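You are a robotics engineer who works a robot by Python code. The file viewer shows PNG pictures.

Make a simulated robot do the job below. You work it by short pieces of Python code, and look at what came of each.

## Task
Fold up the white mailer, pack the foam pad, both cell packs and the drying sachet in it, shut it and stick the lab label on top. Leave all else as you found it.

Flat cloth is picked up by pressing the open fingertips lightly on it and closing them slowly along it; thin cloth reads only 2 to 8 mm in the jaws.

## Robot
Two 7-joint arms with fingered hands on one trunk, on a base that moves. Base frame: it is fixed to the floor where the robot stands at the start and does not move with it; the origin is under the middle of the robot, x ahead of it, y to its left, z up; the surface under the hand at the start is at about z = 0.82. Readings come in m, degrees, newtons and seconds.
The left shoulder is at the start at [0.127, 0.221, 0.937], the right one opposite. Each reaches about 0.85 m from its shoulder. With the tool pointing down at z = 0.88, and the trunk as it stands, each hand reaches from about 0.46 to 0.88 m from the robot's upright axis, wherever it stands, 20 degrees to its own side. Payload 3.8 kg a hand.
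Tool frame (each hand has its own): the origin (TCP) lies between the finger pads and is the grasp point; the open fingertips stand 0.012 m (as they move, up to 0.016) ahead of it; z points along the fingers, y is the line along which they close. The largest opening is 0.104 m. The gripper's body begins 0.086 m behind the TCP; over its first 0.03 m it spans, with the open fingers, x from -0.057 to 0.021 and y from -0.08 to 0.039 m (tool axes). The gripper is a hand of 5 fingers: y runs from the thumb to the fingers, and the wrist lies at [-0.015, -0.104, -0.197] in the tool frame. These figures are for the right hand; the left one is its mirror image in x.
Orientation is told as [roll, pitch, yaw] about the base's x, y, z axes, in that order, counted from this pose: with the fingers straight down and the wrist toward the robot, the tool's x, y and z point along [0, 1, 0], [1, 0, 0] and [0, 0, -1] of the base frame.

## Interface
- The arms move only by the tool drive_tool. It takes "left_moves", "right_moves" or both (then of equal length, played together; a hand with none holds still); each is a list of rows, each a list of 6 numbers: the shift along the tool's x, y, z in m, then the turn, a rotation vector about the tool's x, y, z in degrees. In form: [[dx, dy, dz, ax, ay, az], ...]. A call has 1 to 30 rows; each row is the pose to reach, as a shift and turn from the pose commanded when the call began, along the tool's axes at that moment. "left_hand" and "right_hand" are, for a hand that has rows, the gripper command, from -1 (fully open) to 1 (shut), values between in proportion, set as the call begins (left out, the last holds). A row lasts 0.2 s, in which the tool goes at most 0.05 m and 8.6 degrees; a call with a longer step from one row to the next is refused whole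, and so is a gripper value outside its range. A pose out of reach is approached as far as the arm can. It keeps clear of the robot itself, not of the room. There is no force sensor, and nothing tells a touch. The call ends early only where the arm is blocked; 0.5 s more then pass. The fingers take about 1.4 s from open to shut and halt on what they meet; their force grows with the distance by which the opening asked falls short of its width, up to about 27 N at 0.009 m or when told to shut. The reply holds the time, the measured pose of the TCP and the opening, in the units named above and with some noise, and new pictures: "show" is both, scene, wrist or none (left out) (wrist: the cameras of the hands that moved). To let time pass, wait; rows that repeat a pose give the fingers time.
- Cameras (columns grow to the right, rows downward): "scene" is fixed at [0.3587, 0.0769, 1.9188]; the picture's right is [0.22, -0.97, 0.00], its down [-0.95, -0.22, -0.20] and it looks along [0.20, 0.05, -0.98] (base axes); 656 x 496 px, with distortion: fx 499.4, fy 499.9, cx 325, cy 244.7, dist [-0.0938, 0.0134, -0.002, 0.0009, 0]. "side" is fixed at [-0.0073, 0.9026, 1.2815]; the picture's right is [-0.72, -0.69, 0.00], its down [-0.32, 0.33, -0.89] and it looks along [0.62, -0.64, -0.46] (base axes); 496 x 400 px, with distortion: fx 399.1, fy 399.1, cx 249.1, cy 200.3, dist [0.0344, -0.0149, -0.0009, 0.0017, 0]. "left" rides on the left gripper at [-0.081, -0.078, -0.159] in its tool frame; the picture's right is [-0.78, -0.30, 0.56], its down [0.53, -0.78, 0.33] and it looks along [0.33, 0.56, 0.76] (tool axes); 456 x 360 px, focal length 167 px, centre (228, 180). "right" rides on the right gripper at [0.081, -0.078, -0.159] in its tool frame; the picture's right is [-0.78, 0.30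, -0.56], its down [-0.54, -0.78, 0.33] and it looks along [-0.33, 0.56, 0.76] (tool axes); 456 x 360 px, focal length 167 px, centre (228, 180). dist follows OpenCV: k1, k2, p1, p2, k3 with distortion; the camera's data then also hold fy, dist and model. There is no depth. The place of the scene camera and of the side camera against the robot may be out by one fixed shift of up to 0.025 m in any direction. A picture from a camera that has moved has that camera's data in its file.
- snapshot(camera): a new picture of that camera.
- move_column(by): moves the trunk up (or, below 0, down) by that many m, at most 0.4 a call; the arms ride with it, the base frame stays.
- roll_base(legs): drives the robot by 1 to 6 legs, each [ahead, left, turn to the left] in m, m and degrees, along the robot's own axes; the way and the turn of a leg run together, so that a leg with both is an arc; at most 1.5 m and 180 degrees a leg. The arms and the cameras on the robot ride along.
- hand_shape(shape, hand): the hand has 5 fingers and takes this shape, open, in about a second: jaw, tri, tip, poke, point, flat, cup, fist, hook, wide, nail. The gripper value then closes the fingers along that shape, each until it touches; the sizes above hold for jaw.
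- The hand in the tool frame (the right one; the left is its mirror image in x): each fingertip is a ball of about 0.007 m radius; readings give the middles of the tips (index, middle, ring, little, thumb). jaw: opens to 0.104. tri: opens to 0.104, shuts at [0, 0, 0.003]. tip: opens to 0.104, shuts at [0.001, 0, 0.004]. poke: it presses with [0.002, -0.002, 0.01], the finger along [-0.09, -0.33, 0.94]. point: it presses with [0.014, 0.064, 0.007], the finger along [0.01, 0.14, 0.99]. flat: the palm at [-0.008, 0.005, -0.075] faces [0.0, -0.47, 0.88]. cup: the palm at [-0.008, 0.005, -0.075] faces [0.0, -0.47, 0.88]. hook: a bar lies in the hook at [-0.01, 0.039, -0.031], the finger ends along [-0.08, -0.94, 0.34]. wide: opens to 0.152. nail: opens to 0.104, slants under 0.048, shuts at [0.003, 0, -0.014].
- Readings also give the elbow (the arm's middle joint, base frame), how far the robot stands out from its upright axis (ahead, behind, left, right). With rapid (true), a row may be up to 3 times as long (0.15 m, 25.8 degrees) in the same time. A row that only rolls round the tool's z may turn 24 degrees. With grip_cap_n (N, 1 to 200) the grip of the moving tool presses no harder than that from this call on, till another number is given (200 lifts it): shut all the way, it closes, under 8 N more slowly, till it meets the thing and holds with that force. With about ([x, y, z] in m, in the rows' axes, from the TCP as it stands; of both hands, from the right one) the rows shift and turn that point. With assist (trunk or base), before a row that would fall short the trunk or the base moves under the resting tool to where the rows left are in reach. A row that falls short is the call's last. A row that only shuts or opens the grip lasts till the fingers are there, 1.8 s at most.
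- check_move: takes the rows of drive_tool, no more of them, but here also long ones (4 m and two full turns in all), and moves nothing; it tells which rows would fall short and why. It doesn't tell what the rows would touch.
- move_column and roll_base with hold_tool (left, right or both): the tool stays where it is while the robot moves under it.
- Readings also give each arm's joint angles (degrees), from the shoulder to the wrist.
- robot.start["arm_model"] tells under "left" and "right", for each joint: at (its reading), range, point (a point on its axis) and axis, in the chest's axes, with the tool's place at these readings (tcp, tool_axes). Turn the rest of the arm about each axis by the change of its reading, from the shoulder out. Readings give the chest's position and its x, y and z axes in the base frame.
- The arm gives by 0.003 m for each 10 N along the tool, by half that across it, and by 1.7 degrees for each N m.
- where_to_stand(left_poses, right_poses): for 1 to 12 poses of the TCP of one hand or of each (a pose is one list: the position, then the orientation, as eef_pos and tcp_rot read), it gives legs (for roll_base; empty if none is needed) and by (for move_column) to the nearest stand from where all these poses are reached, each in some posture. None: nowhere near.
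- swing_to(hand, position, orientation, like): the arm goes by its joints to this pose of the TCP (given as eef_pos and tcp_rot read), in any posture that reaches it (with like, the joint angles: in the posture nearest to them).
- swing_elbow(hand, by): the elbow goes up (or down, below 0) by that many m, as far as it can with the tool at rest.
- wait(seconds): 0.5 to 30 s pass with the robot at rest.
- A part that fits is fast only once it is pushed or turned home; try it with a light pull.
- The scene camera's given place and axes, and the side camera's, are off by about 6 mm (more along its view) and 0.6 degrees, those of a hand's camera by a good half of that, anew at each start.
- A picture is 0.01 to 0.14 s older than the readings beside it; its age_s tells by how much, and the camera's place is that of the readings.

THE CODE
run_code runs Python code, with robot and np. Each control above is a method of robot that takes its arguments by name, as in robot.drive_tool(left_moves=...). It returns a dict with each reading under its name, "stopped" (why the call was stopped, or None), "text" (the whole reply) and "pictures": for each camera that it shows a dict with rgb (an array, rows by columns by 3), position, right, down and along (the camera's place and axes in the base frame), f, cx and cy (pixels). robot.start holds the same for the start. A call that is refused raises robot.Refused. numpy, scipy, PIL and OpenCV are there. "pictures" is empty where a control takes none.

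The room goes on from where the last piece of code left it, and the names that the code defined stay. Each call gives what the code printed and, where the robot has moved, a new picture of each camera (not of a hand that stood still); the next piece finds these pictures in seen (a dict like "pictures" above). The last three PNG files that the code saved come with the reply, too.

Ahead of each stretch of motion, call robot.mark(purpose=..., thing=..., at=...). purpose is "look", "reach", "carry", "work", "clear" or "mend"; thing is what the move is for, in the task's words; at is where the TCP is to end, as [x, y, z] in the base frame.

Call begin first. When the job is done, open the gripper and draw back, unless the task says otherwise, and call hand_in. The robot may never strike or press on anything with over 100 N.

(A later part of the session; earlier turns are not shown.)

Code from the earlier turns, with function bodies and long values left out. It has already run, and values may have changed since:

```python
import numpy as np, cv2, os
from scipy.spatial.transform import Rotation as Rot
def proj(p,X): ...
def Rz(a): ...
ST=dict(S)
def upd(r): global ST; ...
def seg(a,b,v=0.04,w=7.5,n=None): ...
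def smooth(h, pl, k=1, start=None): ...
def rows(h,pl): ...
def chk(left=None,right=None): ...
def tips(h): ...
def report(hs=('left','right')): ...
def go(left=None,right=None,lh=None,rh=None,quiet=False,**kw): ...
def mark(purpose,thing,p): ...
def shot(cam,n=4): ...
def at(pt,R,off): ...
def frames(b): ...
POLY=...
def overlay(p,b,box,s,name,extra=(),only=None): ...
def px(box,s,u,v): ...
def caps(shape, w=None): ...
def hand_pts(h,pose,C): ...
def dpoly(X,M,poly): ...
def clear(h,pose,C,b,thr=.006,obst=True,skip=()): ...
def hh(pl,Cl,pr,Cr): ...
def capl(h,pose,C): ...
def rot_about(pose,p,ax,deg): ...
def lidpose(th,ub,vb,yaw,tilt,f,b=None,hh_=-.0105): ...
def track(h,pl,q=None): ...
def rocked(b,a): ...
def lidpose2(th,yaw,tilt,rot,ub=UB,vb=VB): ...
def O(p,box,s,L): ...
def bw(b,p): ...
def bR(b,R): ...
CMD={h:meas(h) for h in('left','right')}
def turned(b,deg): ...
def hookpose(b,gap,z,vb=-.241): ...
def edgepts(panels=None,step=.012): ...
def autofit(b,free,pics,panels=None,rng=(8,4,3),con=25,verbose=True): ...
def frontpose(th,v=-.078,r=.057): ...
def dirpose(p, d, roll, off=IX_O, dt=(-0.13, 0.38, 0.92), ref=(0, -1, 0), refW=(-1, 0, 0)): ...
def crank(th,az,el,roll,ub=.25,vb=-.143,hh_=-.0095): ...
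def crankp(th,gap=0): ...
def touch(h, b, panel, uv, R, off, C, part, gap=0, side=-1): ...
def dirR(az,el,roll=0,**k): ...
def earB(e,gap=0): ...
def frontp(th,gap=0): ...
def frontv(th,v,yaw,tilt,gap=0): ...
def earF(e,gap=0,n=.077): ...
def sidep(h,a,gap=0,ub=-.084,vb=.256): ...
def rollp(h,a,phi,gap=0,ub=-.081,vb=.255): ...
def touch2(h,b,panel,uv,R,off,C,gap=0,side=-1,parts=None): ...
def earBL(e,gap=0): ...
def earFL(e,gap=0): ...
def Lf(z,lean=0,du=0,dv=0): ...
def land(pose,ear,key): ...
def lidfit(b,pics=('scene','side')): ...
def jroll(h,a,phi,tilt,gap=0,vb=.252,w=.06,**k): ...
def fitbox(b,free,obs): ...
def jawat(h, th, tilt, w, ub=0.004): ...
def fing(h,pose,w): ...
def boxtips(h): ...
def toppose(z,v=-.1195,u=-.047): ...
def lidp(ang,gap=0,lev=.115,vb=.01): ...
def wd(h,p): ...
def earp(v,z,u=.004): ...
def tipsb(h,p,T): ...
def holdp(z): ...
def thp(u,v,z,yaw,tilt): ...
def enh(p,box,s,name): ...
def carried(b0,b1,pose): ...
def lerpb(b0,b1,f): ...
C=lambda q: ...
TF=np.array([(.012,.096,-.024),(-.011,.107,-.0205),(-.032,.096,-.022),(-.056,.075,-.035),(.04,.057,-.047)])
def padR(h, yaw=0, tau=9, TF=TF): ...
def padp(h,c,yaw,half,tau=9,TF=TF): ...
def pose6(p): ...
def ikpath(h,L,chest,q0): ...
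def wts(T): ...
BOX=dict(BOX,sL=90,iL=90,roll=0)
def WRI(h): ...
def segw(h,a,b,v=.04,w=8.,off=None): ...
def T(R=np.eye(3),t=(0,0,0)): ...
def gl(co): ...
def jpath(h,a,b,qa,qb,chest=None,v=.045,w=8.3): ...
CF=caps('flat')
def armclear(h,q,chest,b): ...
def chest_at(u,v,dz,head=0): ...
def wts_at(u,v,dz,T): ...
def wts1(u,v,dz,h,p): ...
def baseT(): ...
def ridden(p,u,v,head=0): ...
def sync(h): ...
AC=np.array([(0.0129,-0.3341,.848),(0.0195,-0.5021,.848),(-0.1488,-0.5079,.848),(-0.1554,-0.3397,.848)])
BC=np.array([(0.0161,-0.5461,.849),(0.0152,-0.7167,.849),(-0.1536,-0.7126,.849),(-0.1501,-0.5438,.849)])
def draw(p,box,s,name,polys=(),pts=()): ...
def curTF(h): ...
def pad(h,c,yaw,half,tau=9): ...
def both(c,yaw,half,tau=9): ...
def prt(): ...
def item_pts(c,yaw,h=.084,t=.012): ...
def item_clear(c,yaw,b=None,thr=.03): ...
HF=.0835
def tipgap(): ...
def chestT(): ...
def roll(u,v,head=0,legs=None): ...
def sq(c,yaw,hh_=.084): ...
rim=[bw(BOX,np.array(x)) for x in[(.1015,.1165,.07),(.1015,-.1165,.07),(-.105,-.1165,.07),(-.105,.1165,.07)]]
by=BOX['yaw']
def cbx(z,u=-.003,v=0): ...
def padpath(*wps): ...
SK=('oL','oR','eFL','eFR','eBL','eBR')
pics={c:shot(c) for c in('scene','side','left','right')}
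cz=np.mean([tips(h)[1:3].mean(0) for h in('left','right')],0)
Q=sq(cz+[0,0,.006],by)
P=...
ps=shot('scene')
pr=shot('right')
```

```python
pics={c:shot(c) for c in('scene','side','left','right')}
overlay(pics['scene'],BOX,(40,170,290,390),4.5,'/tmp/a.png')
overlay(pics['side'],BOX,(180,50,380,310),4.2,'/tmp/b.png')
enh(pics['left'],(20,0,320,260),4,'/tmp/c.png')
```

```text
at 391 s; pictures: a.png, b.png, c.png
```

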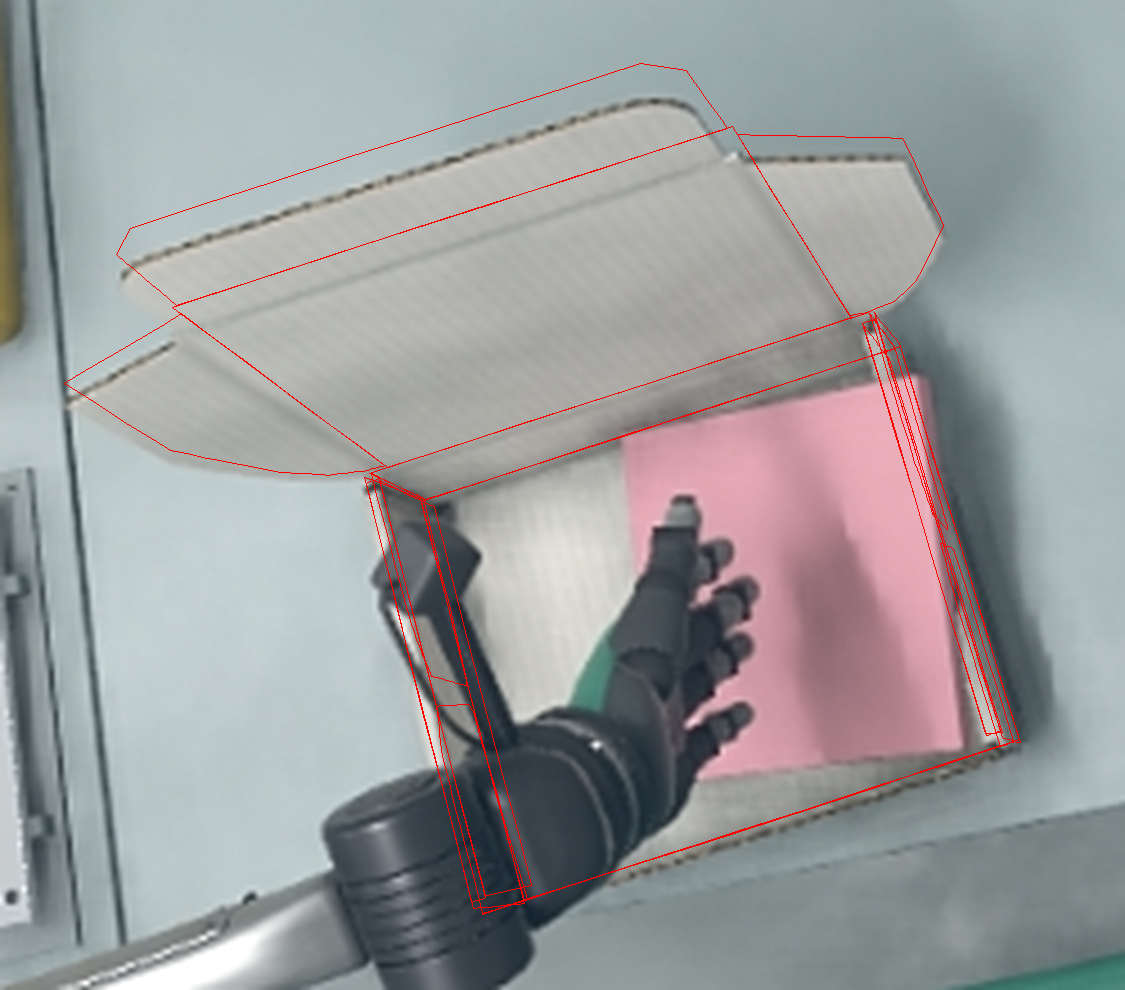

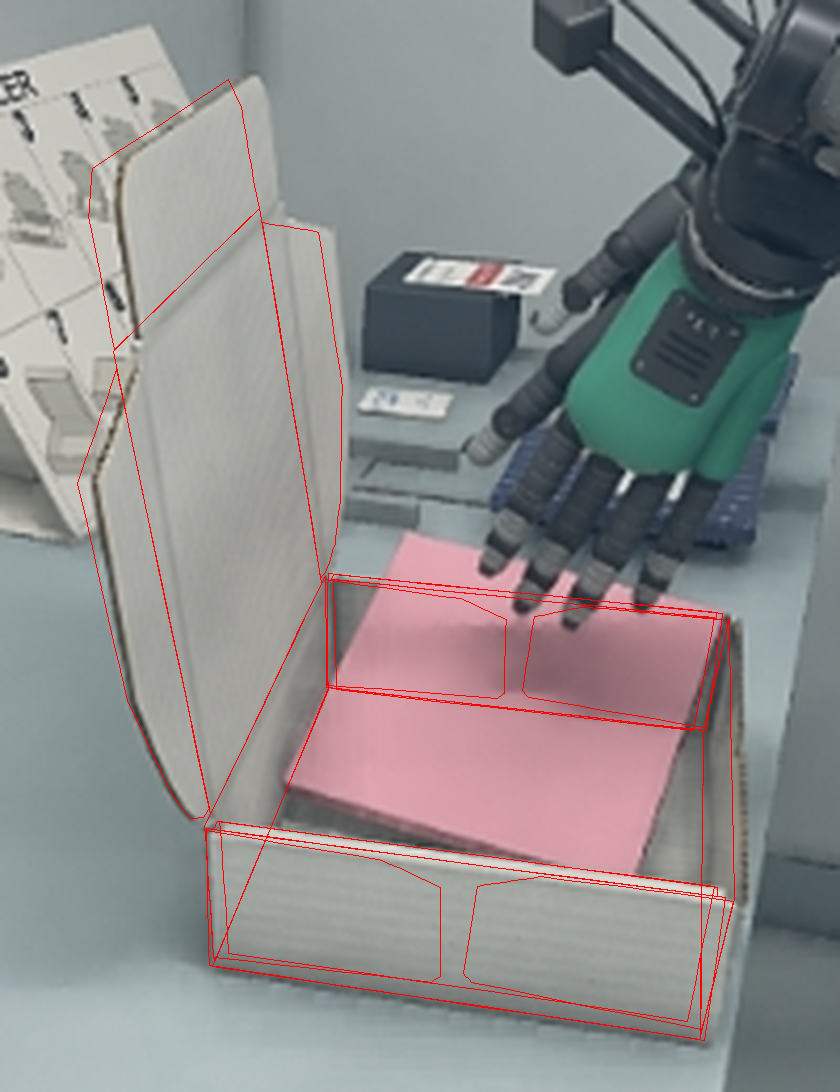

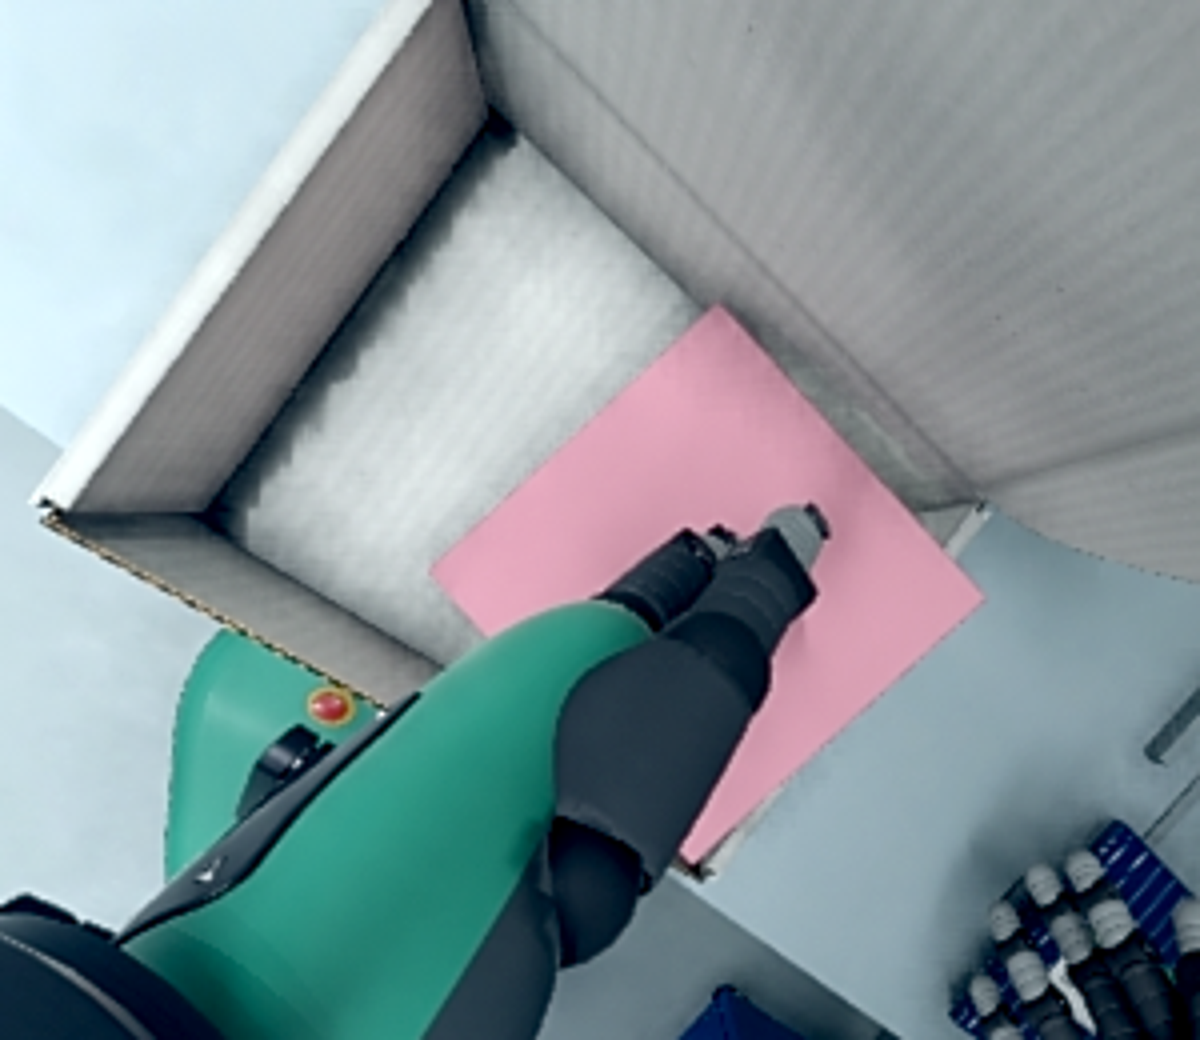

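```python
from scipy.optimize import least_squares
def fitsq(obs,x0,hs=.084):
    L={'BL':(hs,hs,0),'BR':(hs,-hs,0),'FR':(-hs,-hs,0),'FL':(-hs,hs,0)}
    def f(x):
        R_=Rot.from_rotvec(x[3:6]).as_matrix()
        return np.concatenate([np.ravel(proj(p,x[:3]+R_@L[k]))[:2]-uv for p,k,uv in obs])
    s=least_squares(f,x0); R_=Rot.from_rotvec(s.x[3:]).as_matrix()
    print('res',s.fun.round(1)); return s.x[:3],R_,{k:s.x[:3]+R_@v for k,v in L.items()}
B2=autofit(dict(BOX),['u','v','yaw','lid','dR','dL'],[pics['scene'],pics['side'],pics['left']])
print(B2)
a=(40,170,290,390); b=(180,50,380,310); c=(20,0,320,260)
obs=[(pics['scene'],k,px(a,4.5,*uv)) for k,uv in(('BL',(622,437)),('BR',(927,377)),('FR',(963,748)))]+[(pics['side'],k,px(b,4.2,*uv)) for k,uv in(('BL',(286,779)),('BR',(407,533)))]+[(pics['left'],k,px(c,4,*uv)) for k,uv in(('BL',(718,305)),('BR',(986,598)),('FL',(430,573)),('FR',(692,866)))]
cF,RF,KF=fitsq(obs,np.r_[-.06,-.05,.87,-.4,0,0])
def tob(b,X): return (np.asarray(X)-bw(b,np.zeros(3)))@Rz(np.radians(b['yaw']))
print(cF,Rot.from_matrix(RF).as_euler('xyz',degrees=True))
```

```text
{'u': -0.069, 'v': 0.0115, 'yaw': 6.4653, 'lid': -4.5096, 'dR': 9.925, 'dL': -0.875} n [168, 163, 24] med 0.75
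{'u': -0.06896019048021713, 'v': 0.011522706344143683, 'yaw': 6.465336019633188, 'z': 0.8215, 'pitch': 0, 'F': 85.8828000579318, 'B': 87.71974880552034, 'lid': -4.509613208901333, 'tuck': 0, 'eFL': 90, 'eFR': 90, 'eBL': 90, 'eBR': 90, 'dL': -0.8750350782310972, 'dR': 9.924976810481763, 'oL': 90, 'oR': 90.13025560790149, 'sL': 90, 'sR': 90, 'iL': 90, 'iR': 90, 'roll': 0}
res [ 0.9  0.4 -1.3  0.4  0.2  0.5  0.8  0.2  1.   0.5  0.8 -0.5  0.6 -0.1
 -0.5 -0.4  1.1 -0.5]
[-0.06575369 -0.03826283  0.87482911] [-22.92781314  -3.40358218  -4.00609504]
at 391 s; pictures: none, as the robot has not moved
```

```python
BOX.update(B2); by=BOX['yaw']
for k,v in KF.items(): print(k,tob(BOX,v).round(4),'bottom',tob(BOX,v-RF[:,2]*.012).round(4))
for i in range(2):
    upd(robot.wait(seconds=0.5)); print(ST['time']); prt()
```

```text
BL [0.096  0.0107 0.0256] bottom [0.0958 0.0059 0.0146]
BR [ 0.0641 -0.1408  0.091 ] bottom [ 0.0639 -0.1455  0.0799]
FR [-0.1008 -0.1103  0.081 ] bottom [-0.1011 -0.115   0.07  ]
FL [-0.0689  0.0411  0.0157] bottom [-0.0691  0.0364  0.0046]
391.1
left [[-0.0528, -0.0285, 0.9476], [-0.0689, -0.0325, 0.9295], [-0.0925, -0.0262, 0.928], [-0.1241, -0.0242, 0.9425]] 
    defl [[0.8, 1.5, -1.0], [0.9, -3.2, 5.1], [0.0, 1.6, -0.9], [-0.5, 0.4, -1.3]]
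right [[-0.0429, -0.226, 0.9496], [-0.0574, -0.2312, 0.93], [-0.0817, -0.2302, 0.9298], [-0.1119, -0.2375, 0.9433]] 
    defl [[0.8, -1.4, 0.8], [1.0, -1.0, 0.8], [0.7, -2.0, 2.8], [0.5, -1.2, 1.0]]
391.6
left [[-0.0529, -0.0283, 0.9476], [-0.069, -0.0323, 0.9295], [-0.0926, -0.0261, 0.928], [-0.1241, -0.0241, 0.9425]] 
    defl [[0.8, 1.5, -1.0], [0.9, -3.2, 5.1], [0.0, 1.6, -0.9], [-0.5, 0.4, -1.3]]
right [[-0.0429, -0.226, 0.9496], [-0.0574, -0.2312, 0.93], [-0.0817, -0.2302, 0.9298], [-0.1119, -0.2375, 0.9433]] 
    defl [[0.8, -1.4, 0.8], [1.0, -1.0, 0.8], [0.7, -2.0, 2.8], [0.5, -1.2, 1.0]]
at 392 s; pictures: scene, side
```

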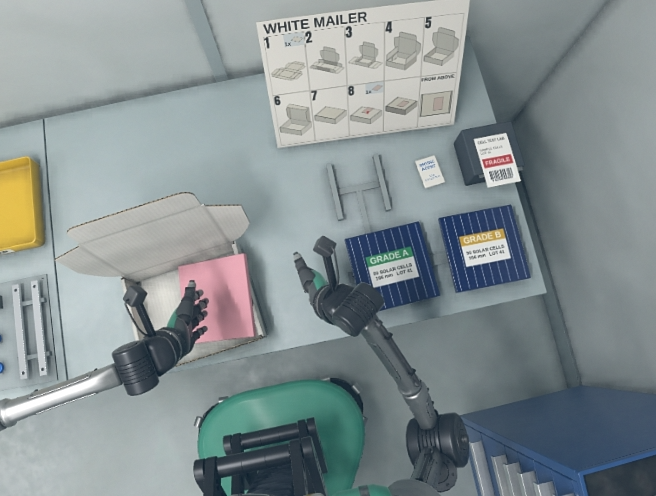

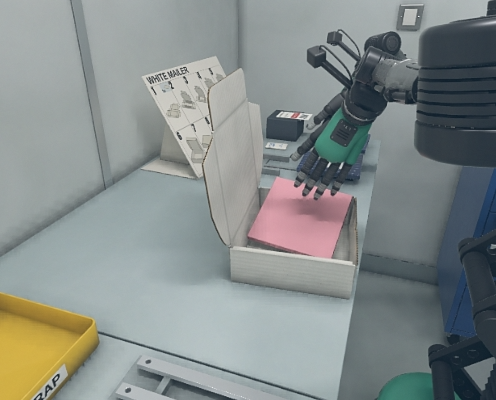

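```python
def padF(h,c,Rf,half,tau=9):
    p,R=pad(h,np.zeros(3),0,half,tau); return (np.asarray(c)+Rf@p,Rf@R)
def padpathF(*wps,start=None):
    # wps: (centre,R,half,tau,n); the held frame is interpolated rigidly from start
    P={h:[] for h in('left','right')}; c0,R0_,h0,t0=start
    for c,Rf,hf,tau,n in wps:
        rv=Rot.from_matrix(Rf@R0_.T).as_rotvec()
        for f in np.arange(1,n+1)/n:
            for h in P: P[h].append(padF(h,c0+(c-c0)*f,Rot.from_rotvec(rv*f).as_matrix()@R0_,h0+(hf-h0)*f,t0+(tau-t0)*f))
        c0,R0_,h0,t0=np.asarray(c),Rf,hf,tau
    return P
cM=cF-RF[:,2]*.007
def foamdist(h,p,c,Rf):
    X,r_,N=hand_pts(h,p,CF); L=np.abs((X-c)@Rf)-[.084,.084,.007]; return round((np.linalg.norm(np.maximum(L,0),axis=1)-r_).min()*1000)
P={}
for h,via in(('left',[0,.022,.04]),('right',[0,-.012,.015])):
    a=padF(h,cM+via,RF,.105,4); b=padF(h,cM+[0,0,.003],RF,.103,4)
    P[h]=smooth(h,seg(CMD[h],a,n=4)+seg(a,b,n=3),1)
    print(h,[(foamdist(h,p,cM,RF),clear(h,p,CF,BOX,thr=.008,obst=False,skip=SK)) for p in P[h]])
    g=padF(h,cM,RF,.091,4); print(tob(BOX,g[0]+np.array(ST[h+'_fingertips'])@g[1].T).round(4))
print([hh(a,CF,b,CF) for a,b in zip(P['left'],P['right'])])
Rb=Rz(np.radians(by))
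P2=padpathF((cM,RF,.087,4,3),(cM+[0,0.003,.012],RF,.087,4,1),(cbx(.092,-.008,-.03),Rb,.087,6,5),(cbx(.085,-.004,0),Rb,.087,6,2),(cbx(.011),Rb,.087,5,5),start=(cM+[0,0,.003],RF,.103,4))
chk(P['left']+P2['left'],P['right']+P2['right'])
for h in P2: print(h,[clear(h,p,CF,BOX,thr=.008,obst=False,skip=SK) for p in P2[h]])
```

```text
left [(42, {}), (38, {}), (34, {}), (32, {}), (25, {}), (14, {}), (9, {'finger/base': 2})]
[[ 0.0419  0.0276  0.032 ]
 [ 0.0253  0.0219  0.0147]
 [ 0.004   0.0326  0.0095]
 [-0.0262  0.0463  0.0201]
 [ 0.0501  0.043   0.0834]]
right [(89, {}), (69, {}), (49, {}), (33, {}), (23, {}), (17, {}), (11, {})]
[[ 0.0086 -0.125   0.0993]
 [-0.0074 -0.1354  0.0832]
 [-0.0307 -0.1292  0.0806]
 [-0.0613 -0.1224  0.0933]
 [ 0.0182 -0.1058  0.1472]]
[(174, 'thenar', 'thenar'), (176, 'thenar', 'thenar'), (177, 'thenar', 'thenar'), (175, 'wrist', 'wrist'), (167, 'wrist', 'wrist'), (158, 'wrist', 'wrist'), (149, 'wrist', 'wrist')]
left every row is in reach
left fingertips at the last pose, as now bent (base frame): [[0.349, 0.448, 0.852], [0.336, 0.438, 0.833], [0.311, 0.433, 0.832], [0.284, 0.418, 0.847], [0.357, 0.449, 0.906]]
right right hand would fall short: row 9, 10, 11 (row 9: the arm would meet the other arm; short by 0.006 m and 0.0 degrees; another posture of the arm reaches the last pose; with assist the robot looks for a place from which the rows are in reach)
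right fingertips at the last pose, as now bent (base frame): [[0.433, 0.309, 0.852], [0.423, 0.296, 0.834], [0.402, 0.285, 0.833], [0.377, 0.265, 0.847], [0.44, 0.313, 0.905]]
left [{'finger/base': 3}, {'finger/base': 4}, {'finger/base': 5}, {}, {}, {}, {}, {}, {}, {}, {}, {}, {}, {}, {}, {'finger/base': 3}]
right [{}, {'finger/sR': 6}, {'finger/sR': 1, 'finger/iR': 6}, {}, {}, {}, {}, {}, {}, {}, {}, {}, {}, {}, {}, {'finger/base': 3}]
at 392 s; pictures: scene, side
```

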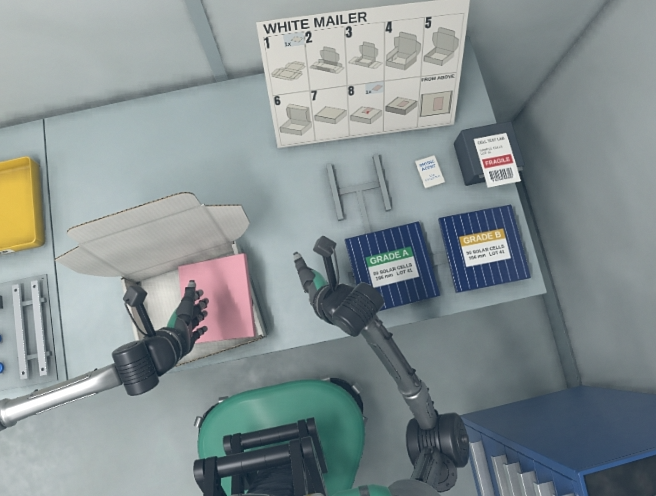

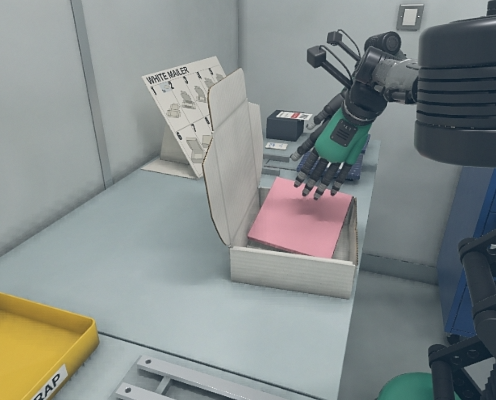

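```python
def chk2(P):
    L,R_=P['left'],P['right']; n=len(L)
    idx=range(n) if n<=30 else [int(i) for i in np.linspace(0,n-1,30)]
    t=robot.check_move(left_moves=rows('left',[L[i] for i in idx]),right_moves=rows('right',[R_[i] for i in idx]))['text']
    print(' | '.join(x for x in t.split('\n') if 'fingertips' not in x)); return 'every row is in reach' in t and 'short' not in t
ok=chk2({h:P[h]+P2[h] for h in P})
if ok:
    mark('mend','foam pad',P['right'][-1][0])
    go(P['left'],P['right']); prt()
    pics={c:shot(c) for c in('scene','side','left','right')}
    Q=[KF[k] for k in('BL','BR','FR','FL')]
    draw(pics['side'],(215,140,385,300),6,'/tmp/a.png',[Q],np.r_[tips('left'),tips('right')])
    draw(pics['right'],(100,40,330,290),4,'/tmp/b.png',[Q],tips('left'))
    draw(pics['left'],(120,40,370,290),4,'/tmp/c.png',[Q],tips('right'))
```

```text
every row is in reach
t 393.5
left at [-0.0851  0.0193  0.9284] off mm [-0.8  1.4  1.3] deg [ 0.2 -0.1 -0.2] w 0.0961 q [75.1, 64.4, -103.1, 113.8, -82.5, 18.6, -71.8] elb [-0.35  0.43  1.18]
   tips tool [-0.0118, 0.0965, -0.024] [-0.0415, 0.057, -0.0466] W [[-0.03, 0.0562, 0.8534], [-0.0236, 0.0722, 0.9049]]
right at [-0.0887 -0.0389  0.9515] off mm [ 1.  -0.4  0.5] deg [-0.  -0.1 -0.2] w 0.0 q [34.2, 14.8, -47.5, 116.9, 16.3, -111.4, 131.1] elb [-0.33 -0.32  1.  ]
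   tips tool [0.0118, 0.0936, -0.0222] [0.0407, 0.0576, -0.0473] W [[-0.0467, -0.1233, 0.9291], [-0.0393, -0.1031, 0.977]]
left [[-0.03, 0.0562, 0.8534], [-0.0459, 0.0488, 0.8361], [-0.0676, 0.0564, 0.8314], [-0.0998, 0.0674, 0.8415]] 
    defl [[0.8, 1.5, -1.0], [0.9, -3.2, 5.1], [0.8, 1.3, -0.2], [-0.5, 0.4, -1.3]]
right [[-0.0467, -0.1233, 0.9291], [-0.0612, -0.1363, 0.9125], [-0.0852, -0.1317, 0.9103], [-0.1164, -0.1283, 0.923]] 
    defl [[0.8, -1.4, 0.8], [0.8, 0.0, 0.7], [0.7, -2.0, 2.8], [0.5, -1.2, 1.0]]
at 394 s; pictures: scene, right, left, side, a.png, b.png, c.png
```

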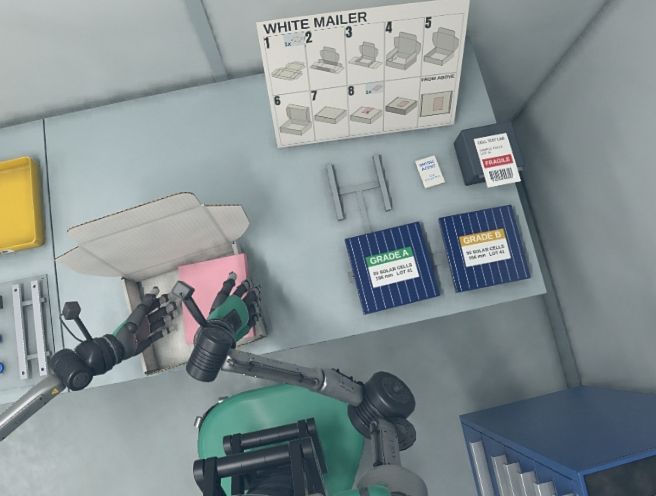

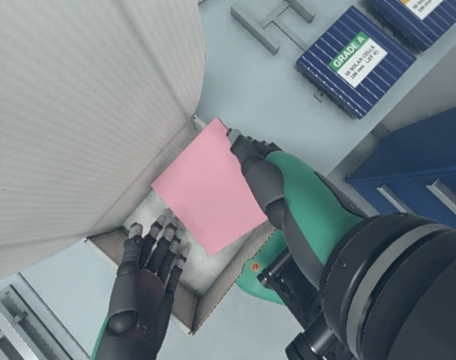

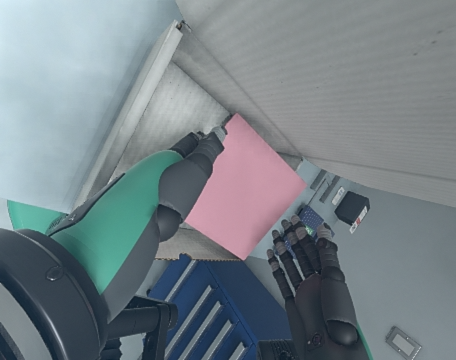

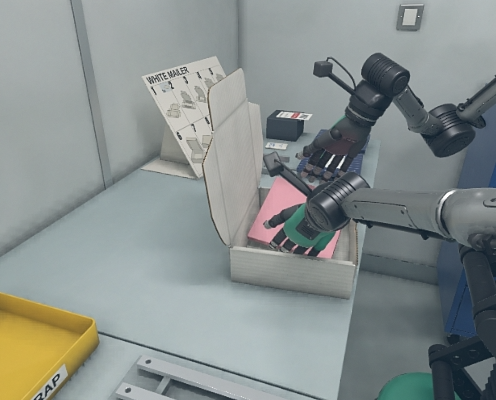

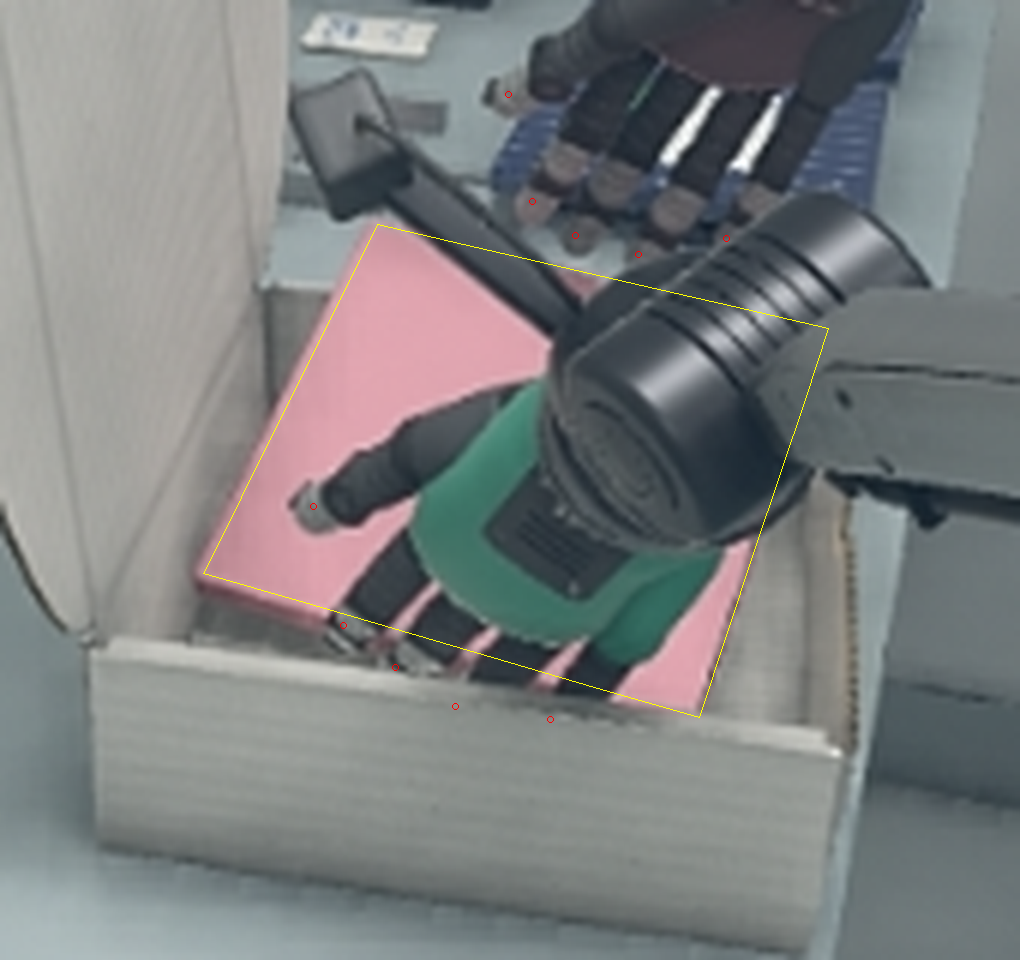

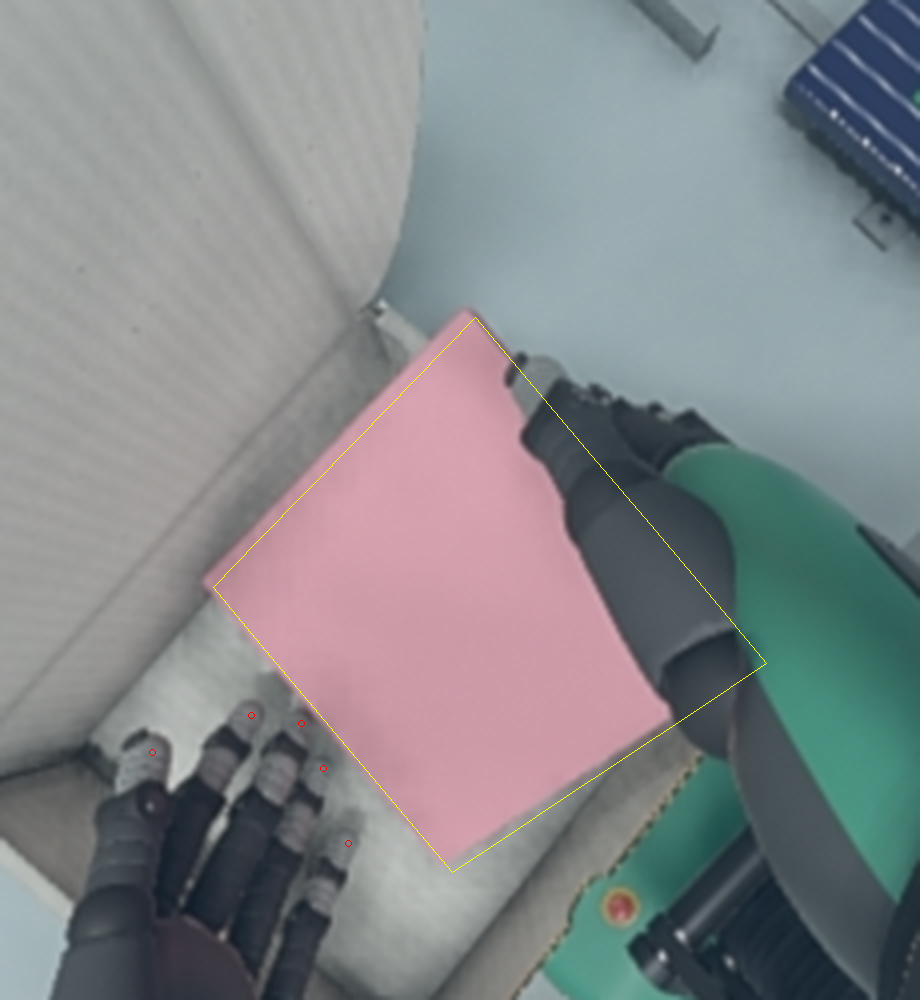

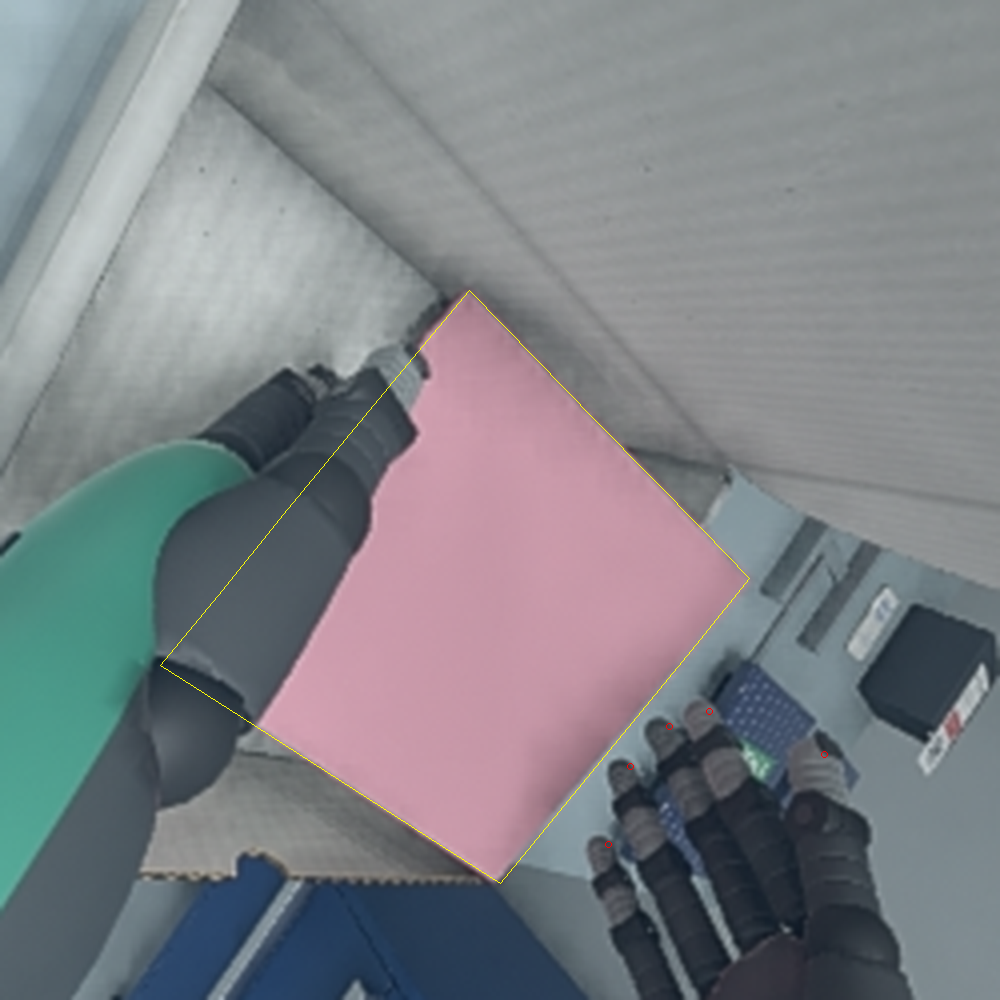

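```python
upd(robot.hand_shape(shape='flat',hand='left')); print(ST['time']); prt(); report()
```

```text
394.4
left [[-0.0297, 0.0559, 0.8536], [-0.0455, 0.0485, 0.8363], [-0.0682, 0.0576, 0.8319], [-0.0994, 0.0671, 0.8417]] 
    defl [[0.8, 1.5, -1.0], [0.9, -3.2, 5.1], [0.1, 0.9, -1.7], [-0.5, 0.4, -1.3]]
right [[-0.0466, -0.1237, 0.9291], [-0.0611, -0.1366, 0.9125], [-0.0852, -0.1321, 0.9103], [-0.1164, -0.1286, 0.923]] 
    defl [[0.8, -1.4, 0.8], [0.8, 0.0, 0.7], [0.7, -2.0, 2.8], [0.5, -1.2, 1.0]]
left at [-0.0849  0.0188  0.9285] off mm [-0.6  0.9  1.4] deg [ 0.4 -0.1 -0.2] w 0.0961 q [75.3, 64.3, -103.2, 113.8, -83.0, 18.7, -71.2] elb [-0.35  0.43  1.18]
   tips tool [-0.0118, 0.0965, -0.024] [-0.0415, 0.057, -0.0466] W [[-0.0297, 0.0559, 0.8536], [-0.0233, 0.0717, 0.9052]]
right at [-0.0886 -0.0392  0.9515] off mm [ 1.1 -0.7  0.5] deg [-0.  -0.1 -0.2] w 0.0 q [34.2, 14.8, -47.5, 117.0, 16.3, -111.4, 131.1] elb [-0.33 -0.32  1.  ]
   tips tool [0.0118, 0.0936, -0.0222] [0.0407, 0.0576, -0.0473] W [[-0.0466, -0.1237, 0.9291], [-0.0392, -0.1034, 0.977]]
at 394 s; pictures: scene, side
```

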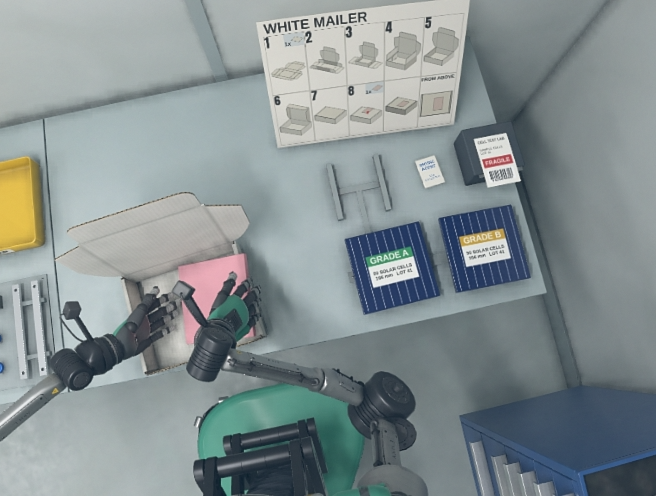

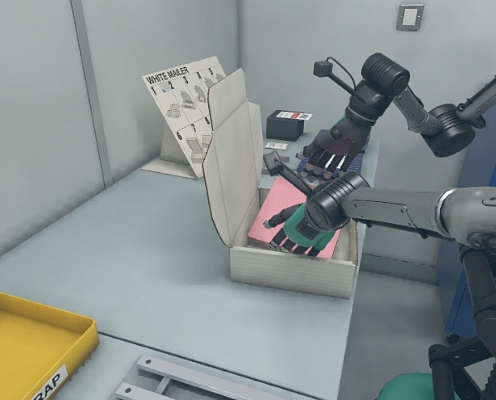

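```python
TFh={h:TF.copy() for h in('left','right')}
TFh['left'][1]=TF[1]+.5*(curTF('left')[1]-TF[1]); TFh['right'][2]=TF[2]+.4*(curTF('right')[2]-TF[2])
cM2=cM+[0.001,0,.001]
P={h:seg(CMD[h],padF(h,cM2,RF,.094,5),n=2) for h in('left','right')}
for h in P: P[h]+=seg(P[h][-1],padF(h,cM2,RF,.0875,5),n=2)
for h in P: print(h,clear(h,P[h][-1],CF,BOX,thr=.008,obst=False,skip=SK),tob(BOX,P[h][-1][0]+np.array(ST[h+'_fingertips'])@P[h][-1][1].T).round(4).tolist())
mark('mend','foam pad',P['right'][-1][0])
go(P['left'],P['right']); prt(); print(tipgap())
pics={c:shot(c) for c in('scene','side','left','right')}
draw(pics['side'],(215,140,385,300),6,'/tmp/a.png',[Q],np.r_[tips('left'),tips('right')])
draw(pics['right'],(100,40,330,290),4,'/tmp/b.png',[Q],tips('left'))
draw(pics['left'],(120,40,370,290),4,'/tmp/c.png',[Q],tips('right'))
```

```text
left {'finger/base': 4} [[0.0436, 0.0301, 0.0316], [0.0267, 0.0214, 0.0161], [0.0037, 0.0301, 0.0125], [-0.0268, 0.0405, 0.0237], [0.0535, 0.0499, 0.0812]]
right {'finger/sR': 3} [[0.0098, -0.1209, 0.0985], [-0.0057, -0.1332, 0.0823], [-0.0295, -0.1274, 0.0806], [-0.0602, -0.1222, 0.0939], [0.0193, -0.1007, 0.1461]]
t 395.8
left at [-0.0756  0.0102  0.9343] off mm [-0.6  0.4  0. ] deg [ 0.4  0.  -0.3] w 0.0961 q [78.3, 63.2, -106.9, 114.5, -87.8, 14.0, -57.4] elb [-0.34  0.42  1.18]
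   tips tool [-0.0118, 0.0965, -0.024] [-0.0415, 0.057, -0.0466] W [[-0.0295, 0.0471, 0.8534], [-0.0217, 0.0675, 0.9032]]
right at [-0.0907 -0.0259  0.9427] off mm [ 1.4 -0.4  0.2] deg [-0.5  0.2 -0.4] w 0.0 q [35.1, 13.6, -48.8, 114.8, 16.9, -111.0, 129.0] elb [-0.33 -0.31  1.  ]
   tips tool [0.0118, 0.0936, -0.0222] [0.0407, 0.0576, -0.0473] W [[-0.0449, -0.1085, 0.9207], [-0.0374, -0.087, 0.9681]]
left [[-0.0295, 0.0471, 0.8534], [-0.0451, 0.0402, 0.837], [-0.0687, 0.0412, 0.8357], [-0.1006, 0.0499, 0.8455]] 
    defl [[0.8, 1.5, -1.0], [1.2, -2.0, 1.7], [0.9, -0.5, 0.0], [-0.5, 0.4, -1.3]]
right [[-0.0449, -0.1085, 0.9207], [-0.0596, -0.1255, 0.9046], [-0.0837, -0.1217, 0.9039], [-0.1144, -0.1172, 0.9165]] 
    defl [[0.8, -1.4, 0.8], [-0.5, 2.2, -1.0], [0.0, -0.6, 0.7], [0.5, -1.2, 1.0]]
[0.1795 0.1772]
at 396 s; pictures: scene, right, left, side, a.png, b.png, c.png
```

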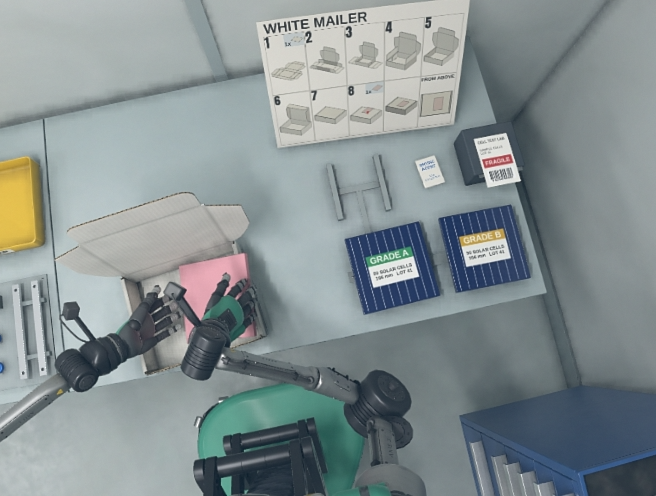

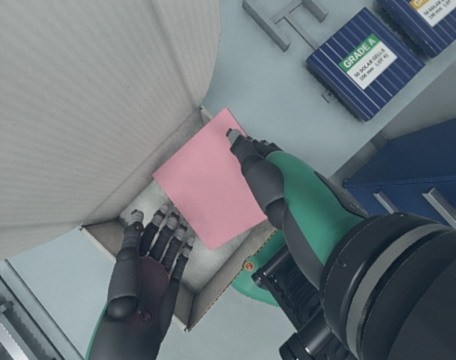

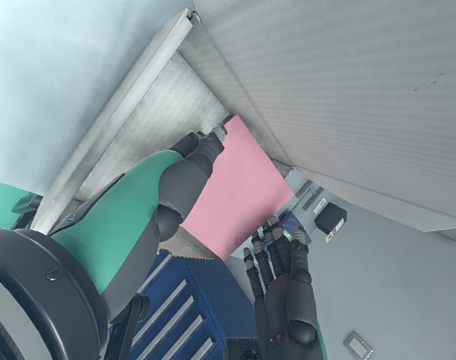

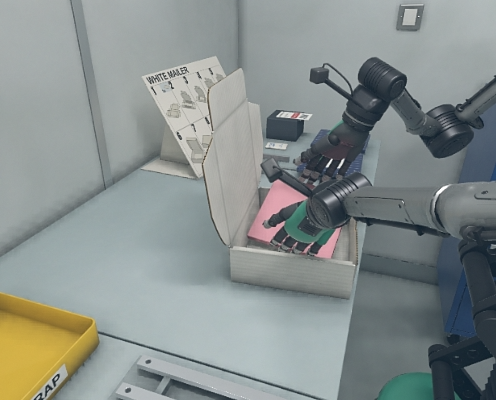

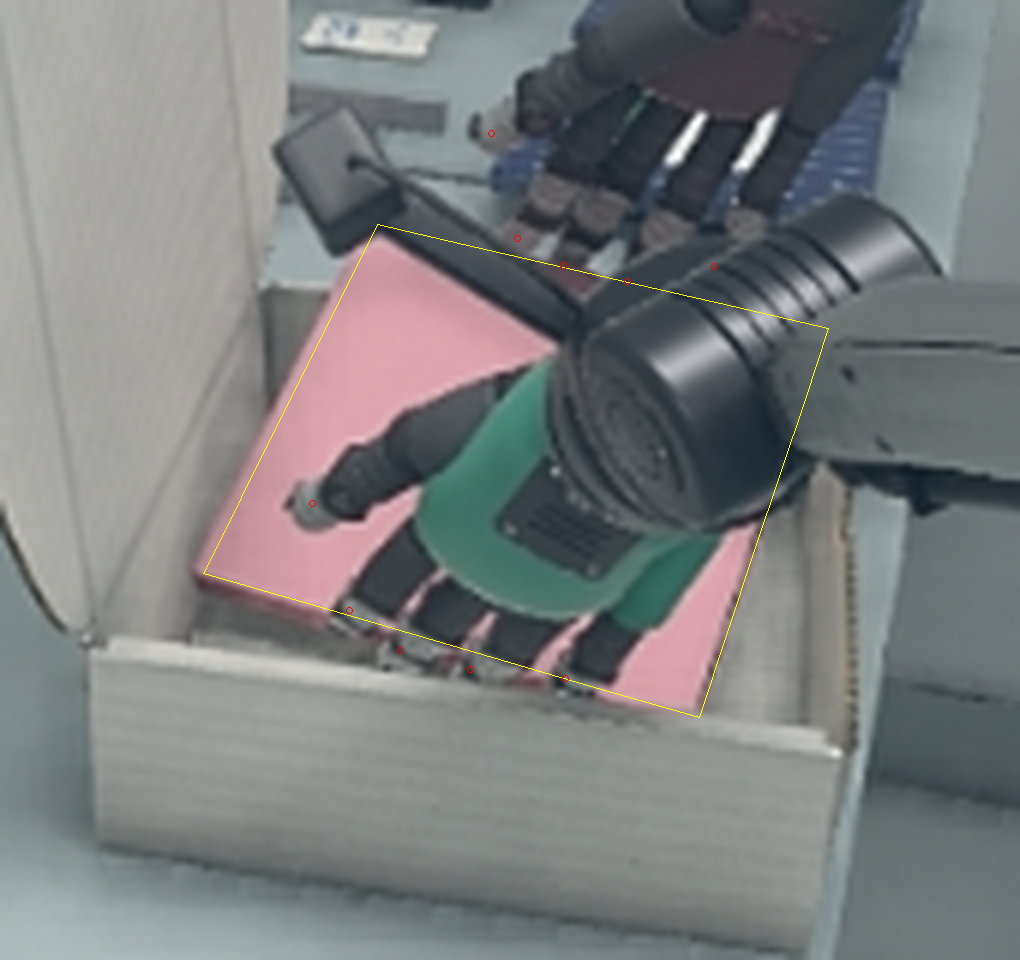

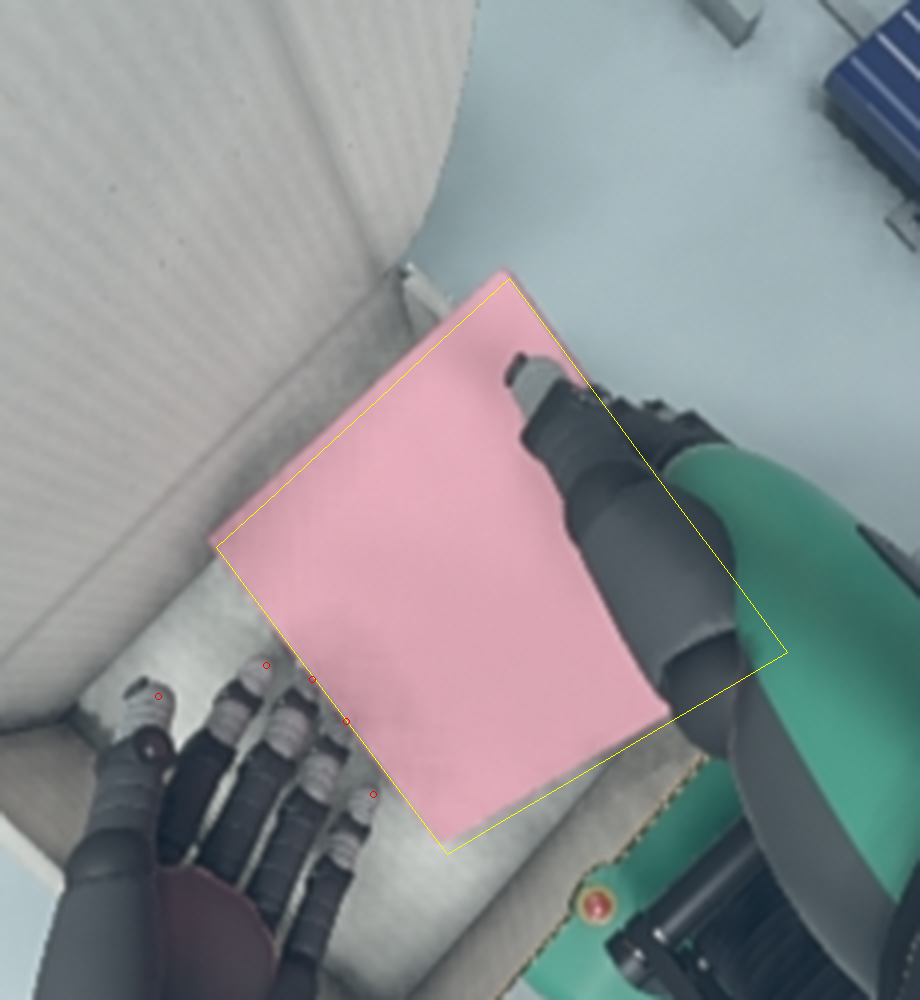

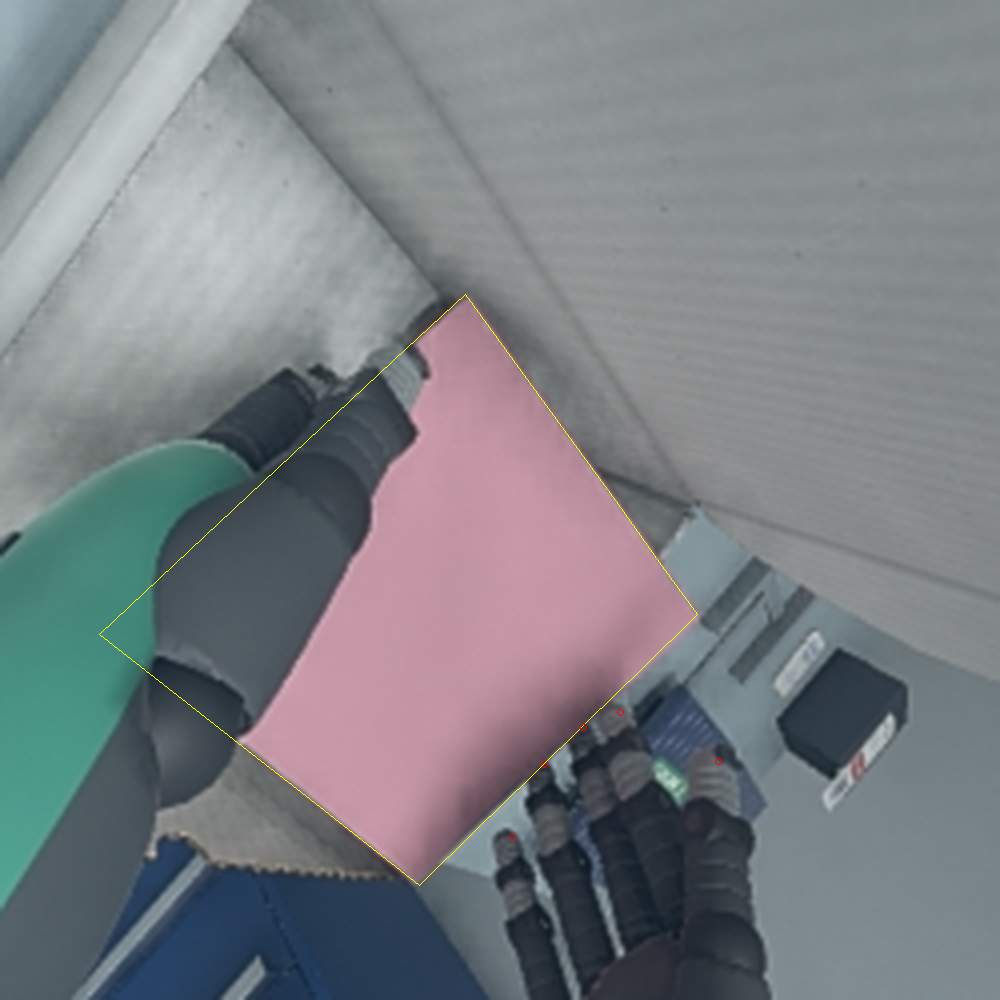

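```python
TFh={h:TF.copy() for h in('left','right')}
def Rt(yaw,tilt): return Rz(np.radians(yaw))@Rot.from_euler('x',-tilt,degrees=True).as_matrix()
R1=Rz(np.radians(3))@RF
P=padpathF((cM2+[-.002,.002,.013],R1,.0865,6,2),(cbx(.068,-.004,-.01),Rt(by,13),.0865,6,3),(cbx(.04,-.003,0),Rt(by,3),.0865,6,3),(cbx(.016,-.003,0),Rt(by,0),.0865,5,2),(cbx(.0105,-.003,0),Rt(by,0),.0865,4,1),start=(cM2,RF,.0875,5))
# blend the hand angles back to nominal over the first rows
for h in P:
    p0=padF(h,cM2,RF,.0875,5); dp=CMD[h][0]-p0[0]; dr=Rot.from_matrix(CMD[h][1]@p0[1].T).as_rotvec()
    tipo=(TF[1]+TF[2])/2*[(-1 if h=='left' else 1),1,1]
    for i in range(3):
        f=1-(i+1)/4; p,R_=P[h][i]; t=p+R_@tipo; R2=Rot.from_rotvec(dr*f).as_matrix()@R_; P[h][i]=at(t,R2,tipo)
def itemF(c,Rf,thr=.012):
    F=frames(BOX); X=c+item_pts([0,0,0],0,t=.014)@Rf.T; o={k:round(dpoly(X,F[k],p).min()*1000) for k,p in POLY.items() if k not in SK}
    return {k:v for k,v in o.items() if v<thr*1000}
def heldframe(i,P):
    tl=P['left'][i][0]+P['left'][i][1]@((TF[1]+TF[2])/2*[-1,1,1]); tr=P['right'][i][0]+P['right'][i][1]@((TF[1]+TF[2])/2)
    y=(tl-tr)/np.linalg.norm(tl-tr); x=P['right'][i][1]@(TF[1]-TF[2])+P['left'][i][1]@((TF[1]-TF[2])*[-1,1,1]); x-=y*(x@y); x/=np.linalg.norm(x)
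    return (tl+tr)/2,np.c_[x,y,np.cross(x,y)]
for i in range(len(P['left'])):
    print(i,itemF(*heldframe(i,P)),[clear(h,P[h][i],CF,BOX,thr=.008,obst=False,skip=SK) for h in P])
chk2(P)
```

```text
0 {'base': 11, 'F': 10, 'B': 8, 'sR': 4, 'iR': 5} [{}, {}]
1 {'B': 11, 'sR': 10, 'iR': 11} [{}, {}]
2 {} [{}, {}]
3 {} [{}, {}]
4 {} [{}, {}]
5 {} [{}, {}]
6 {} [{}, {}]
7 {} [{}, {}]
8 {} [{}, {}]
9 {'base': 9} [{'finger/base': 8}, {'finger/base': 8}]
10 {'base': 3} [{'finger/base': 2}, {'finger/base': 2}]
every row is in reach
at 396 s; pictures: scene, side
```

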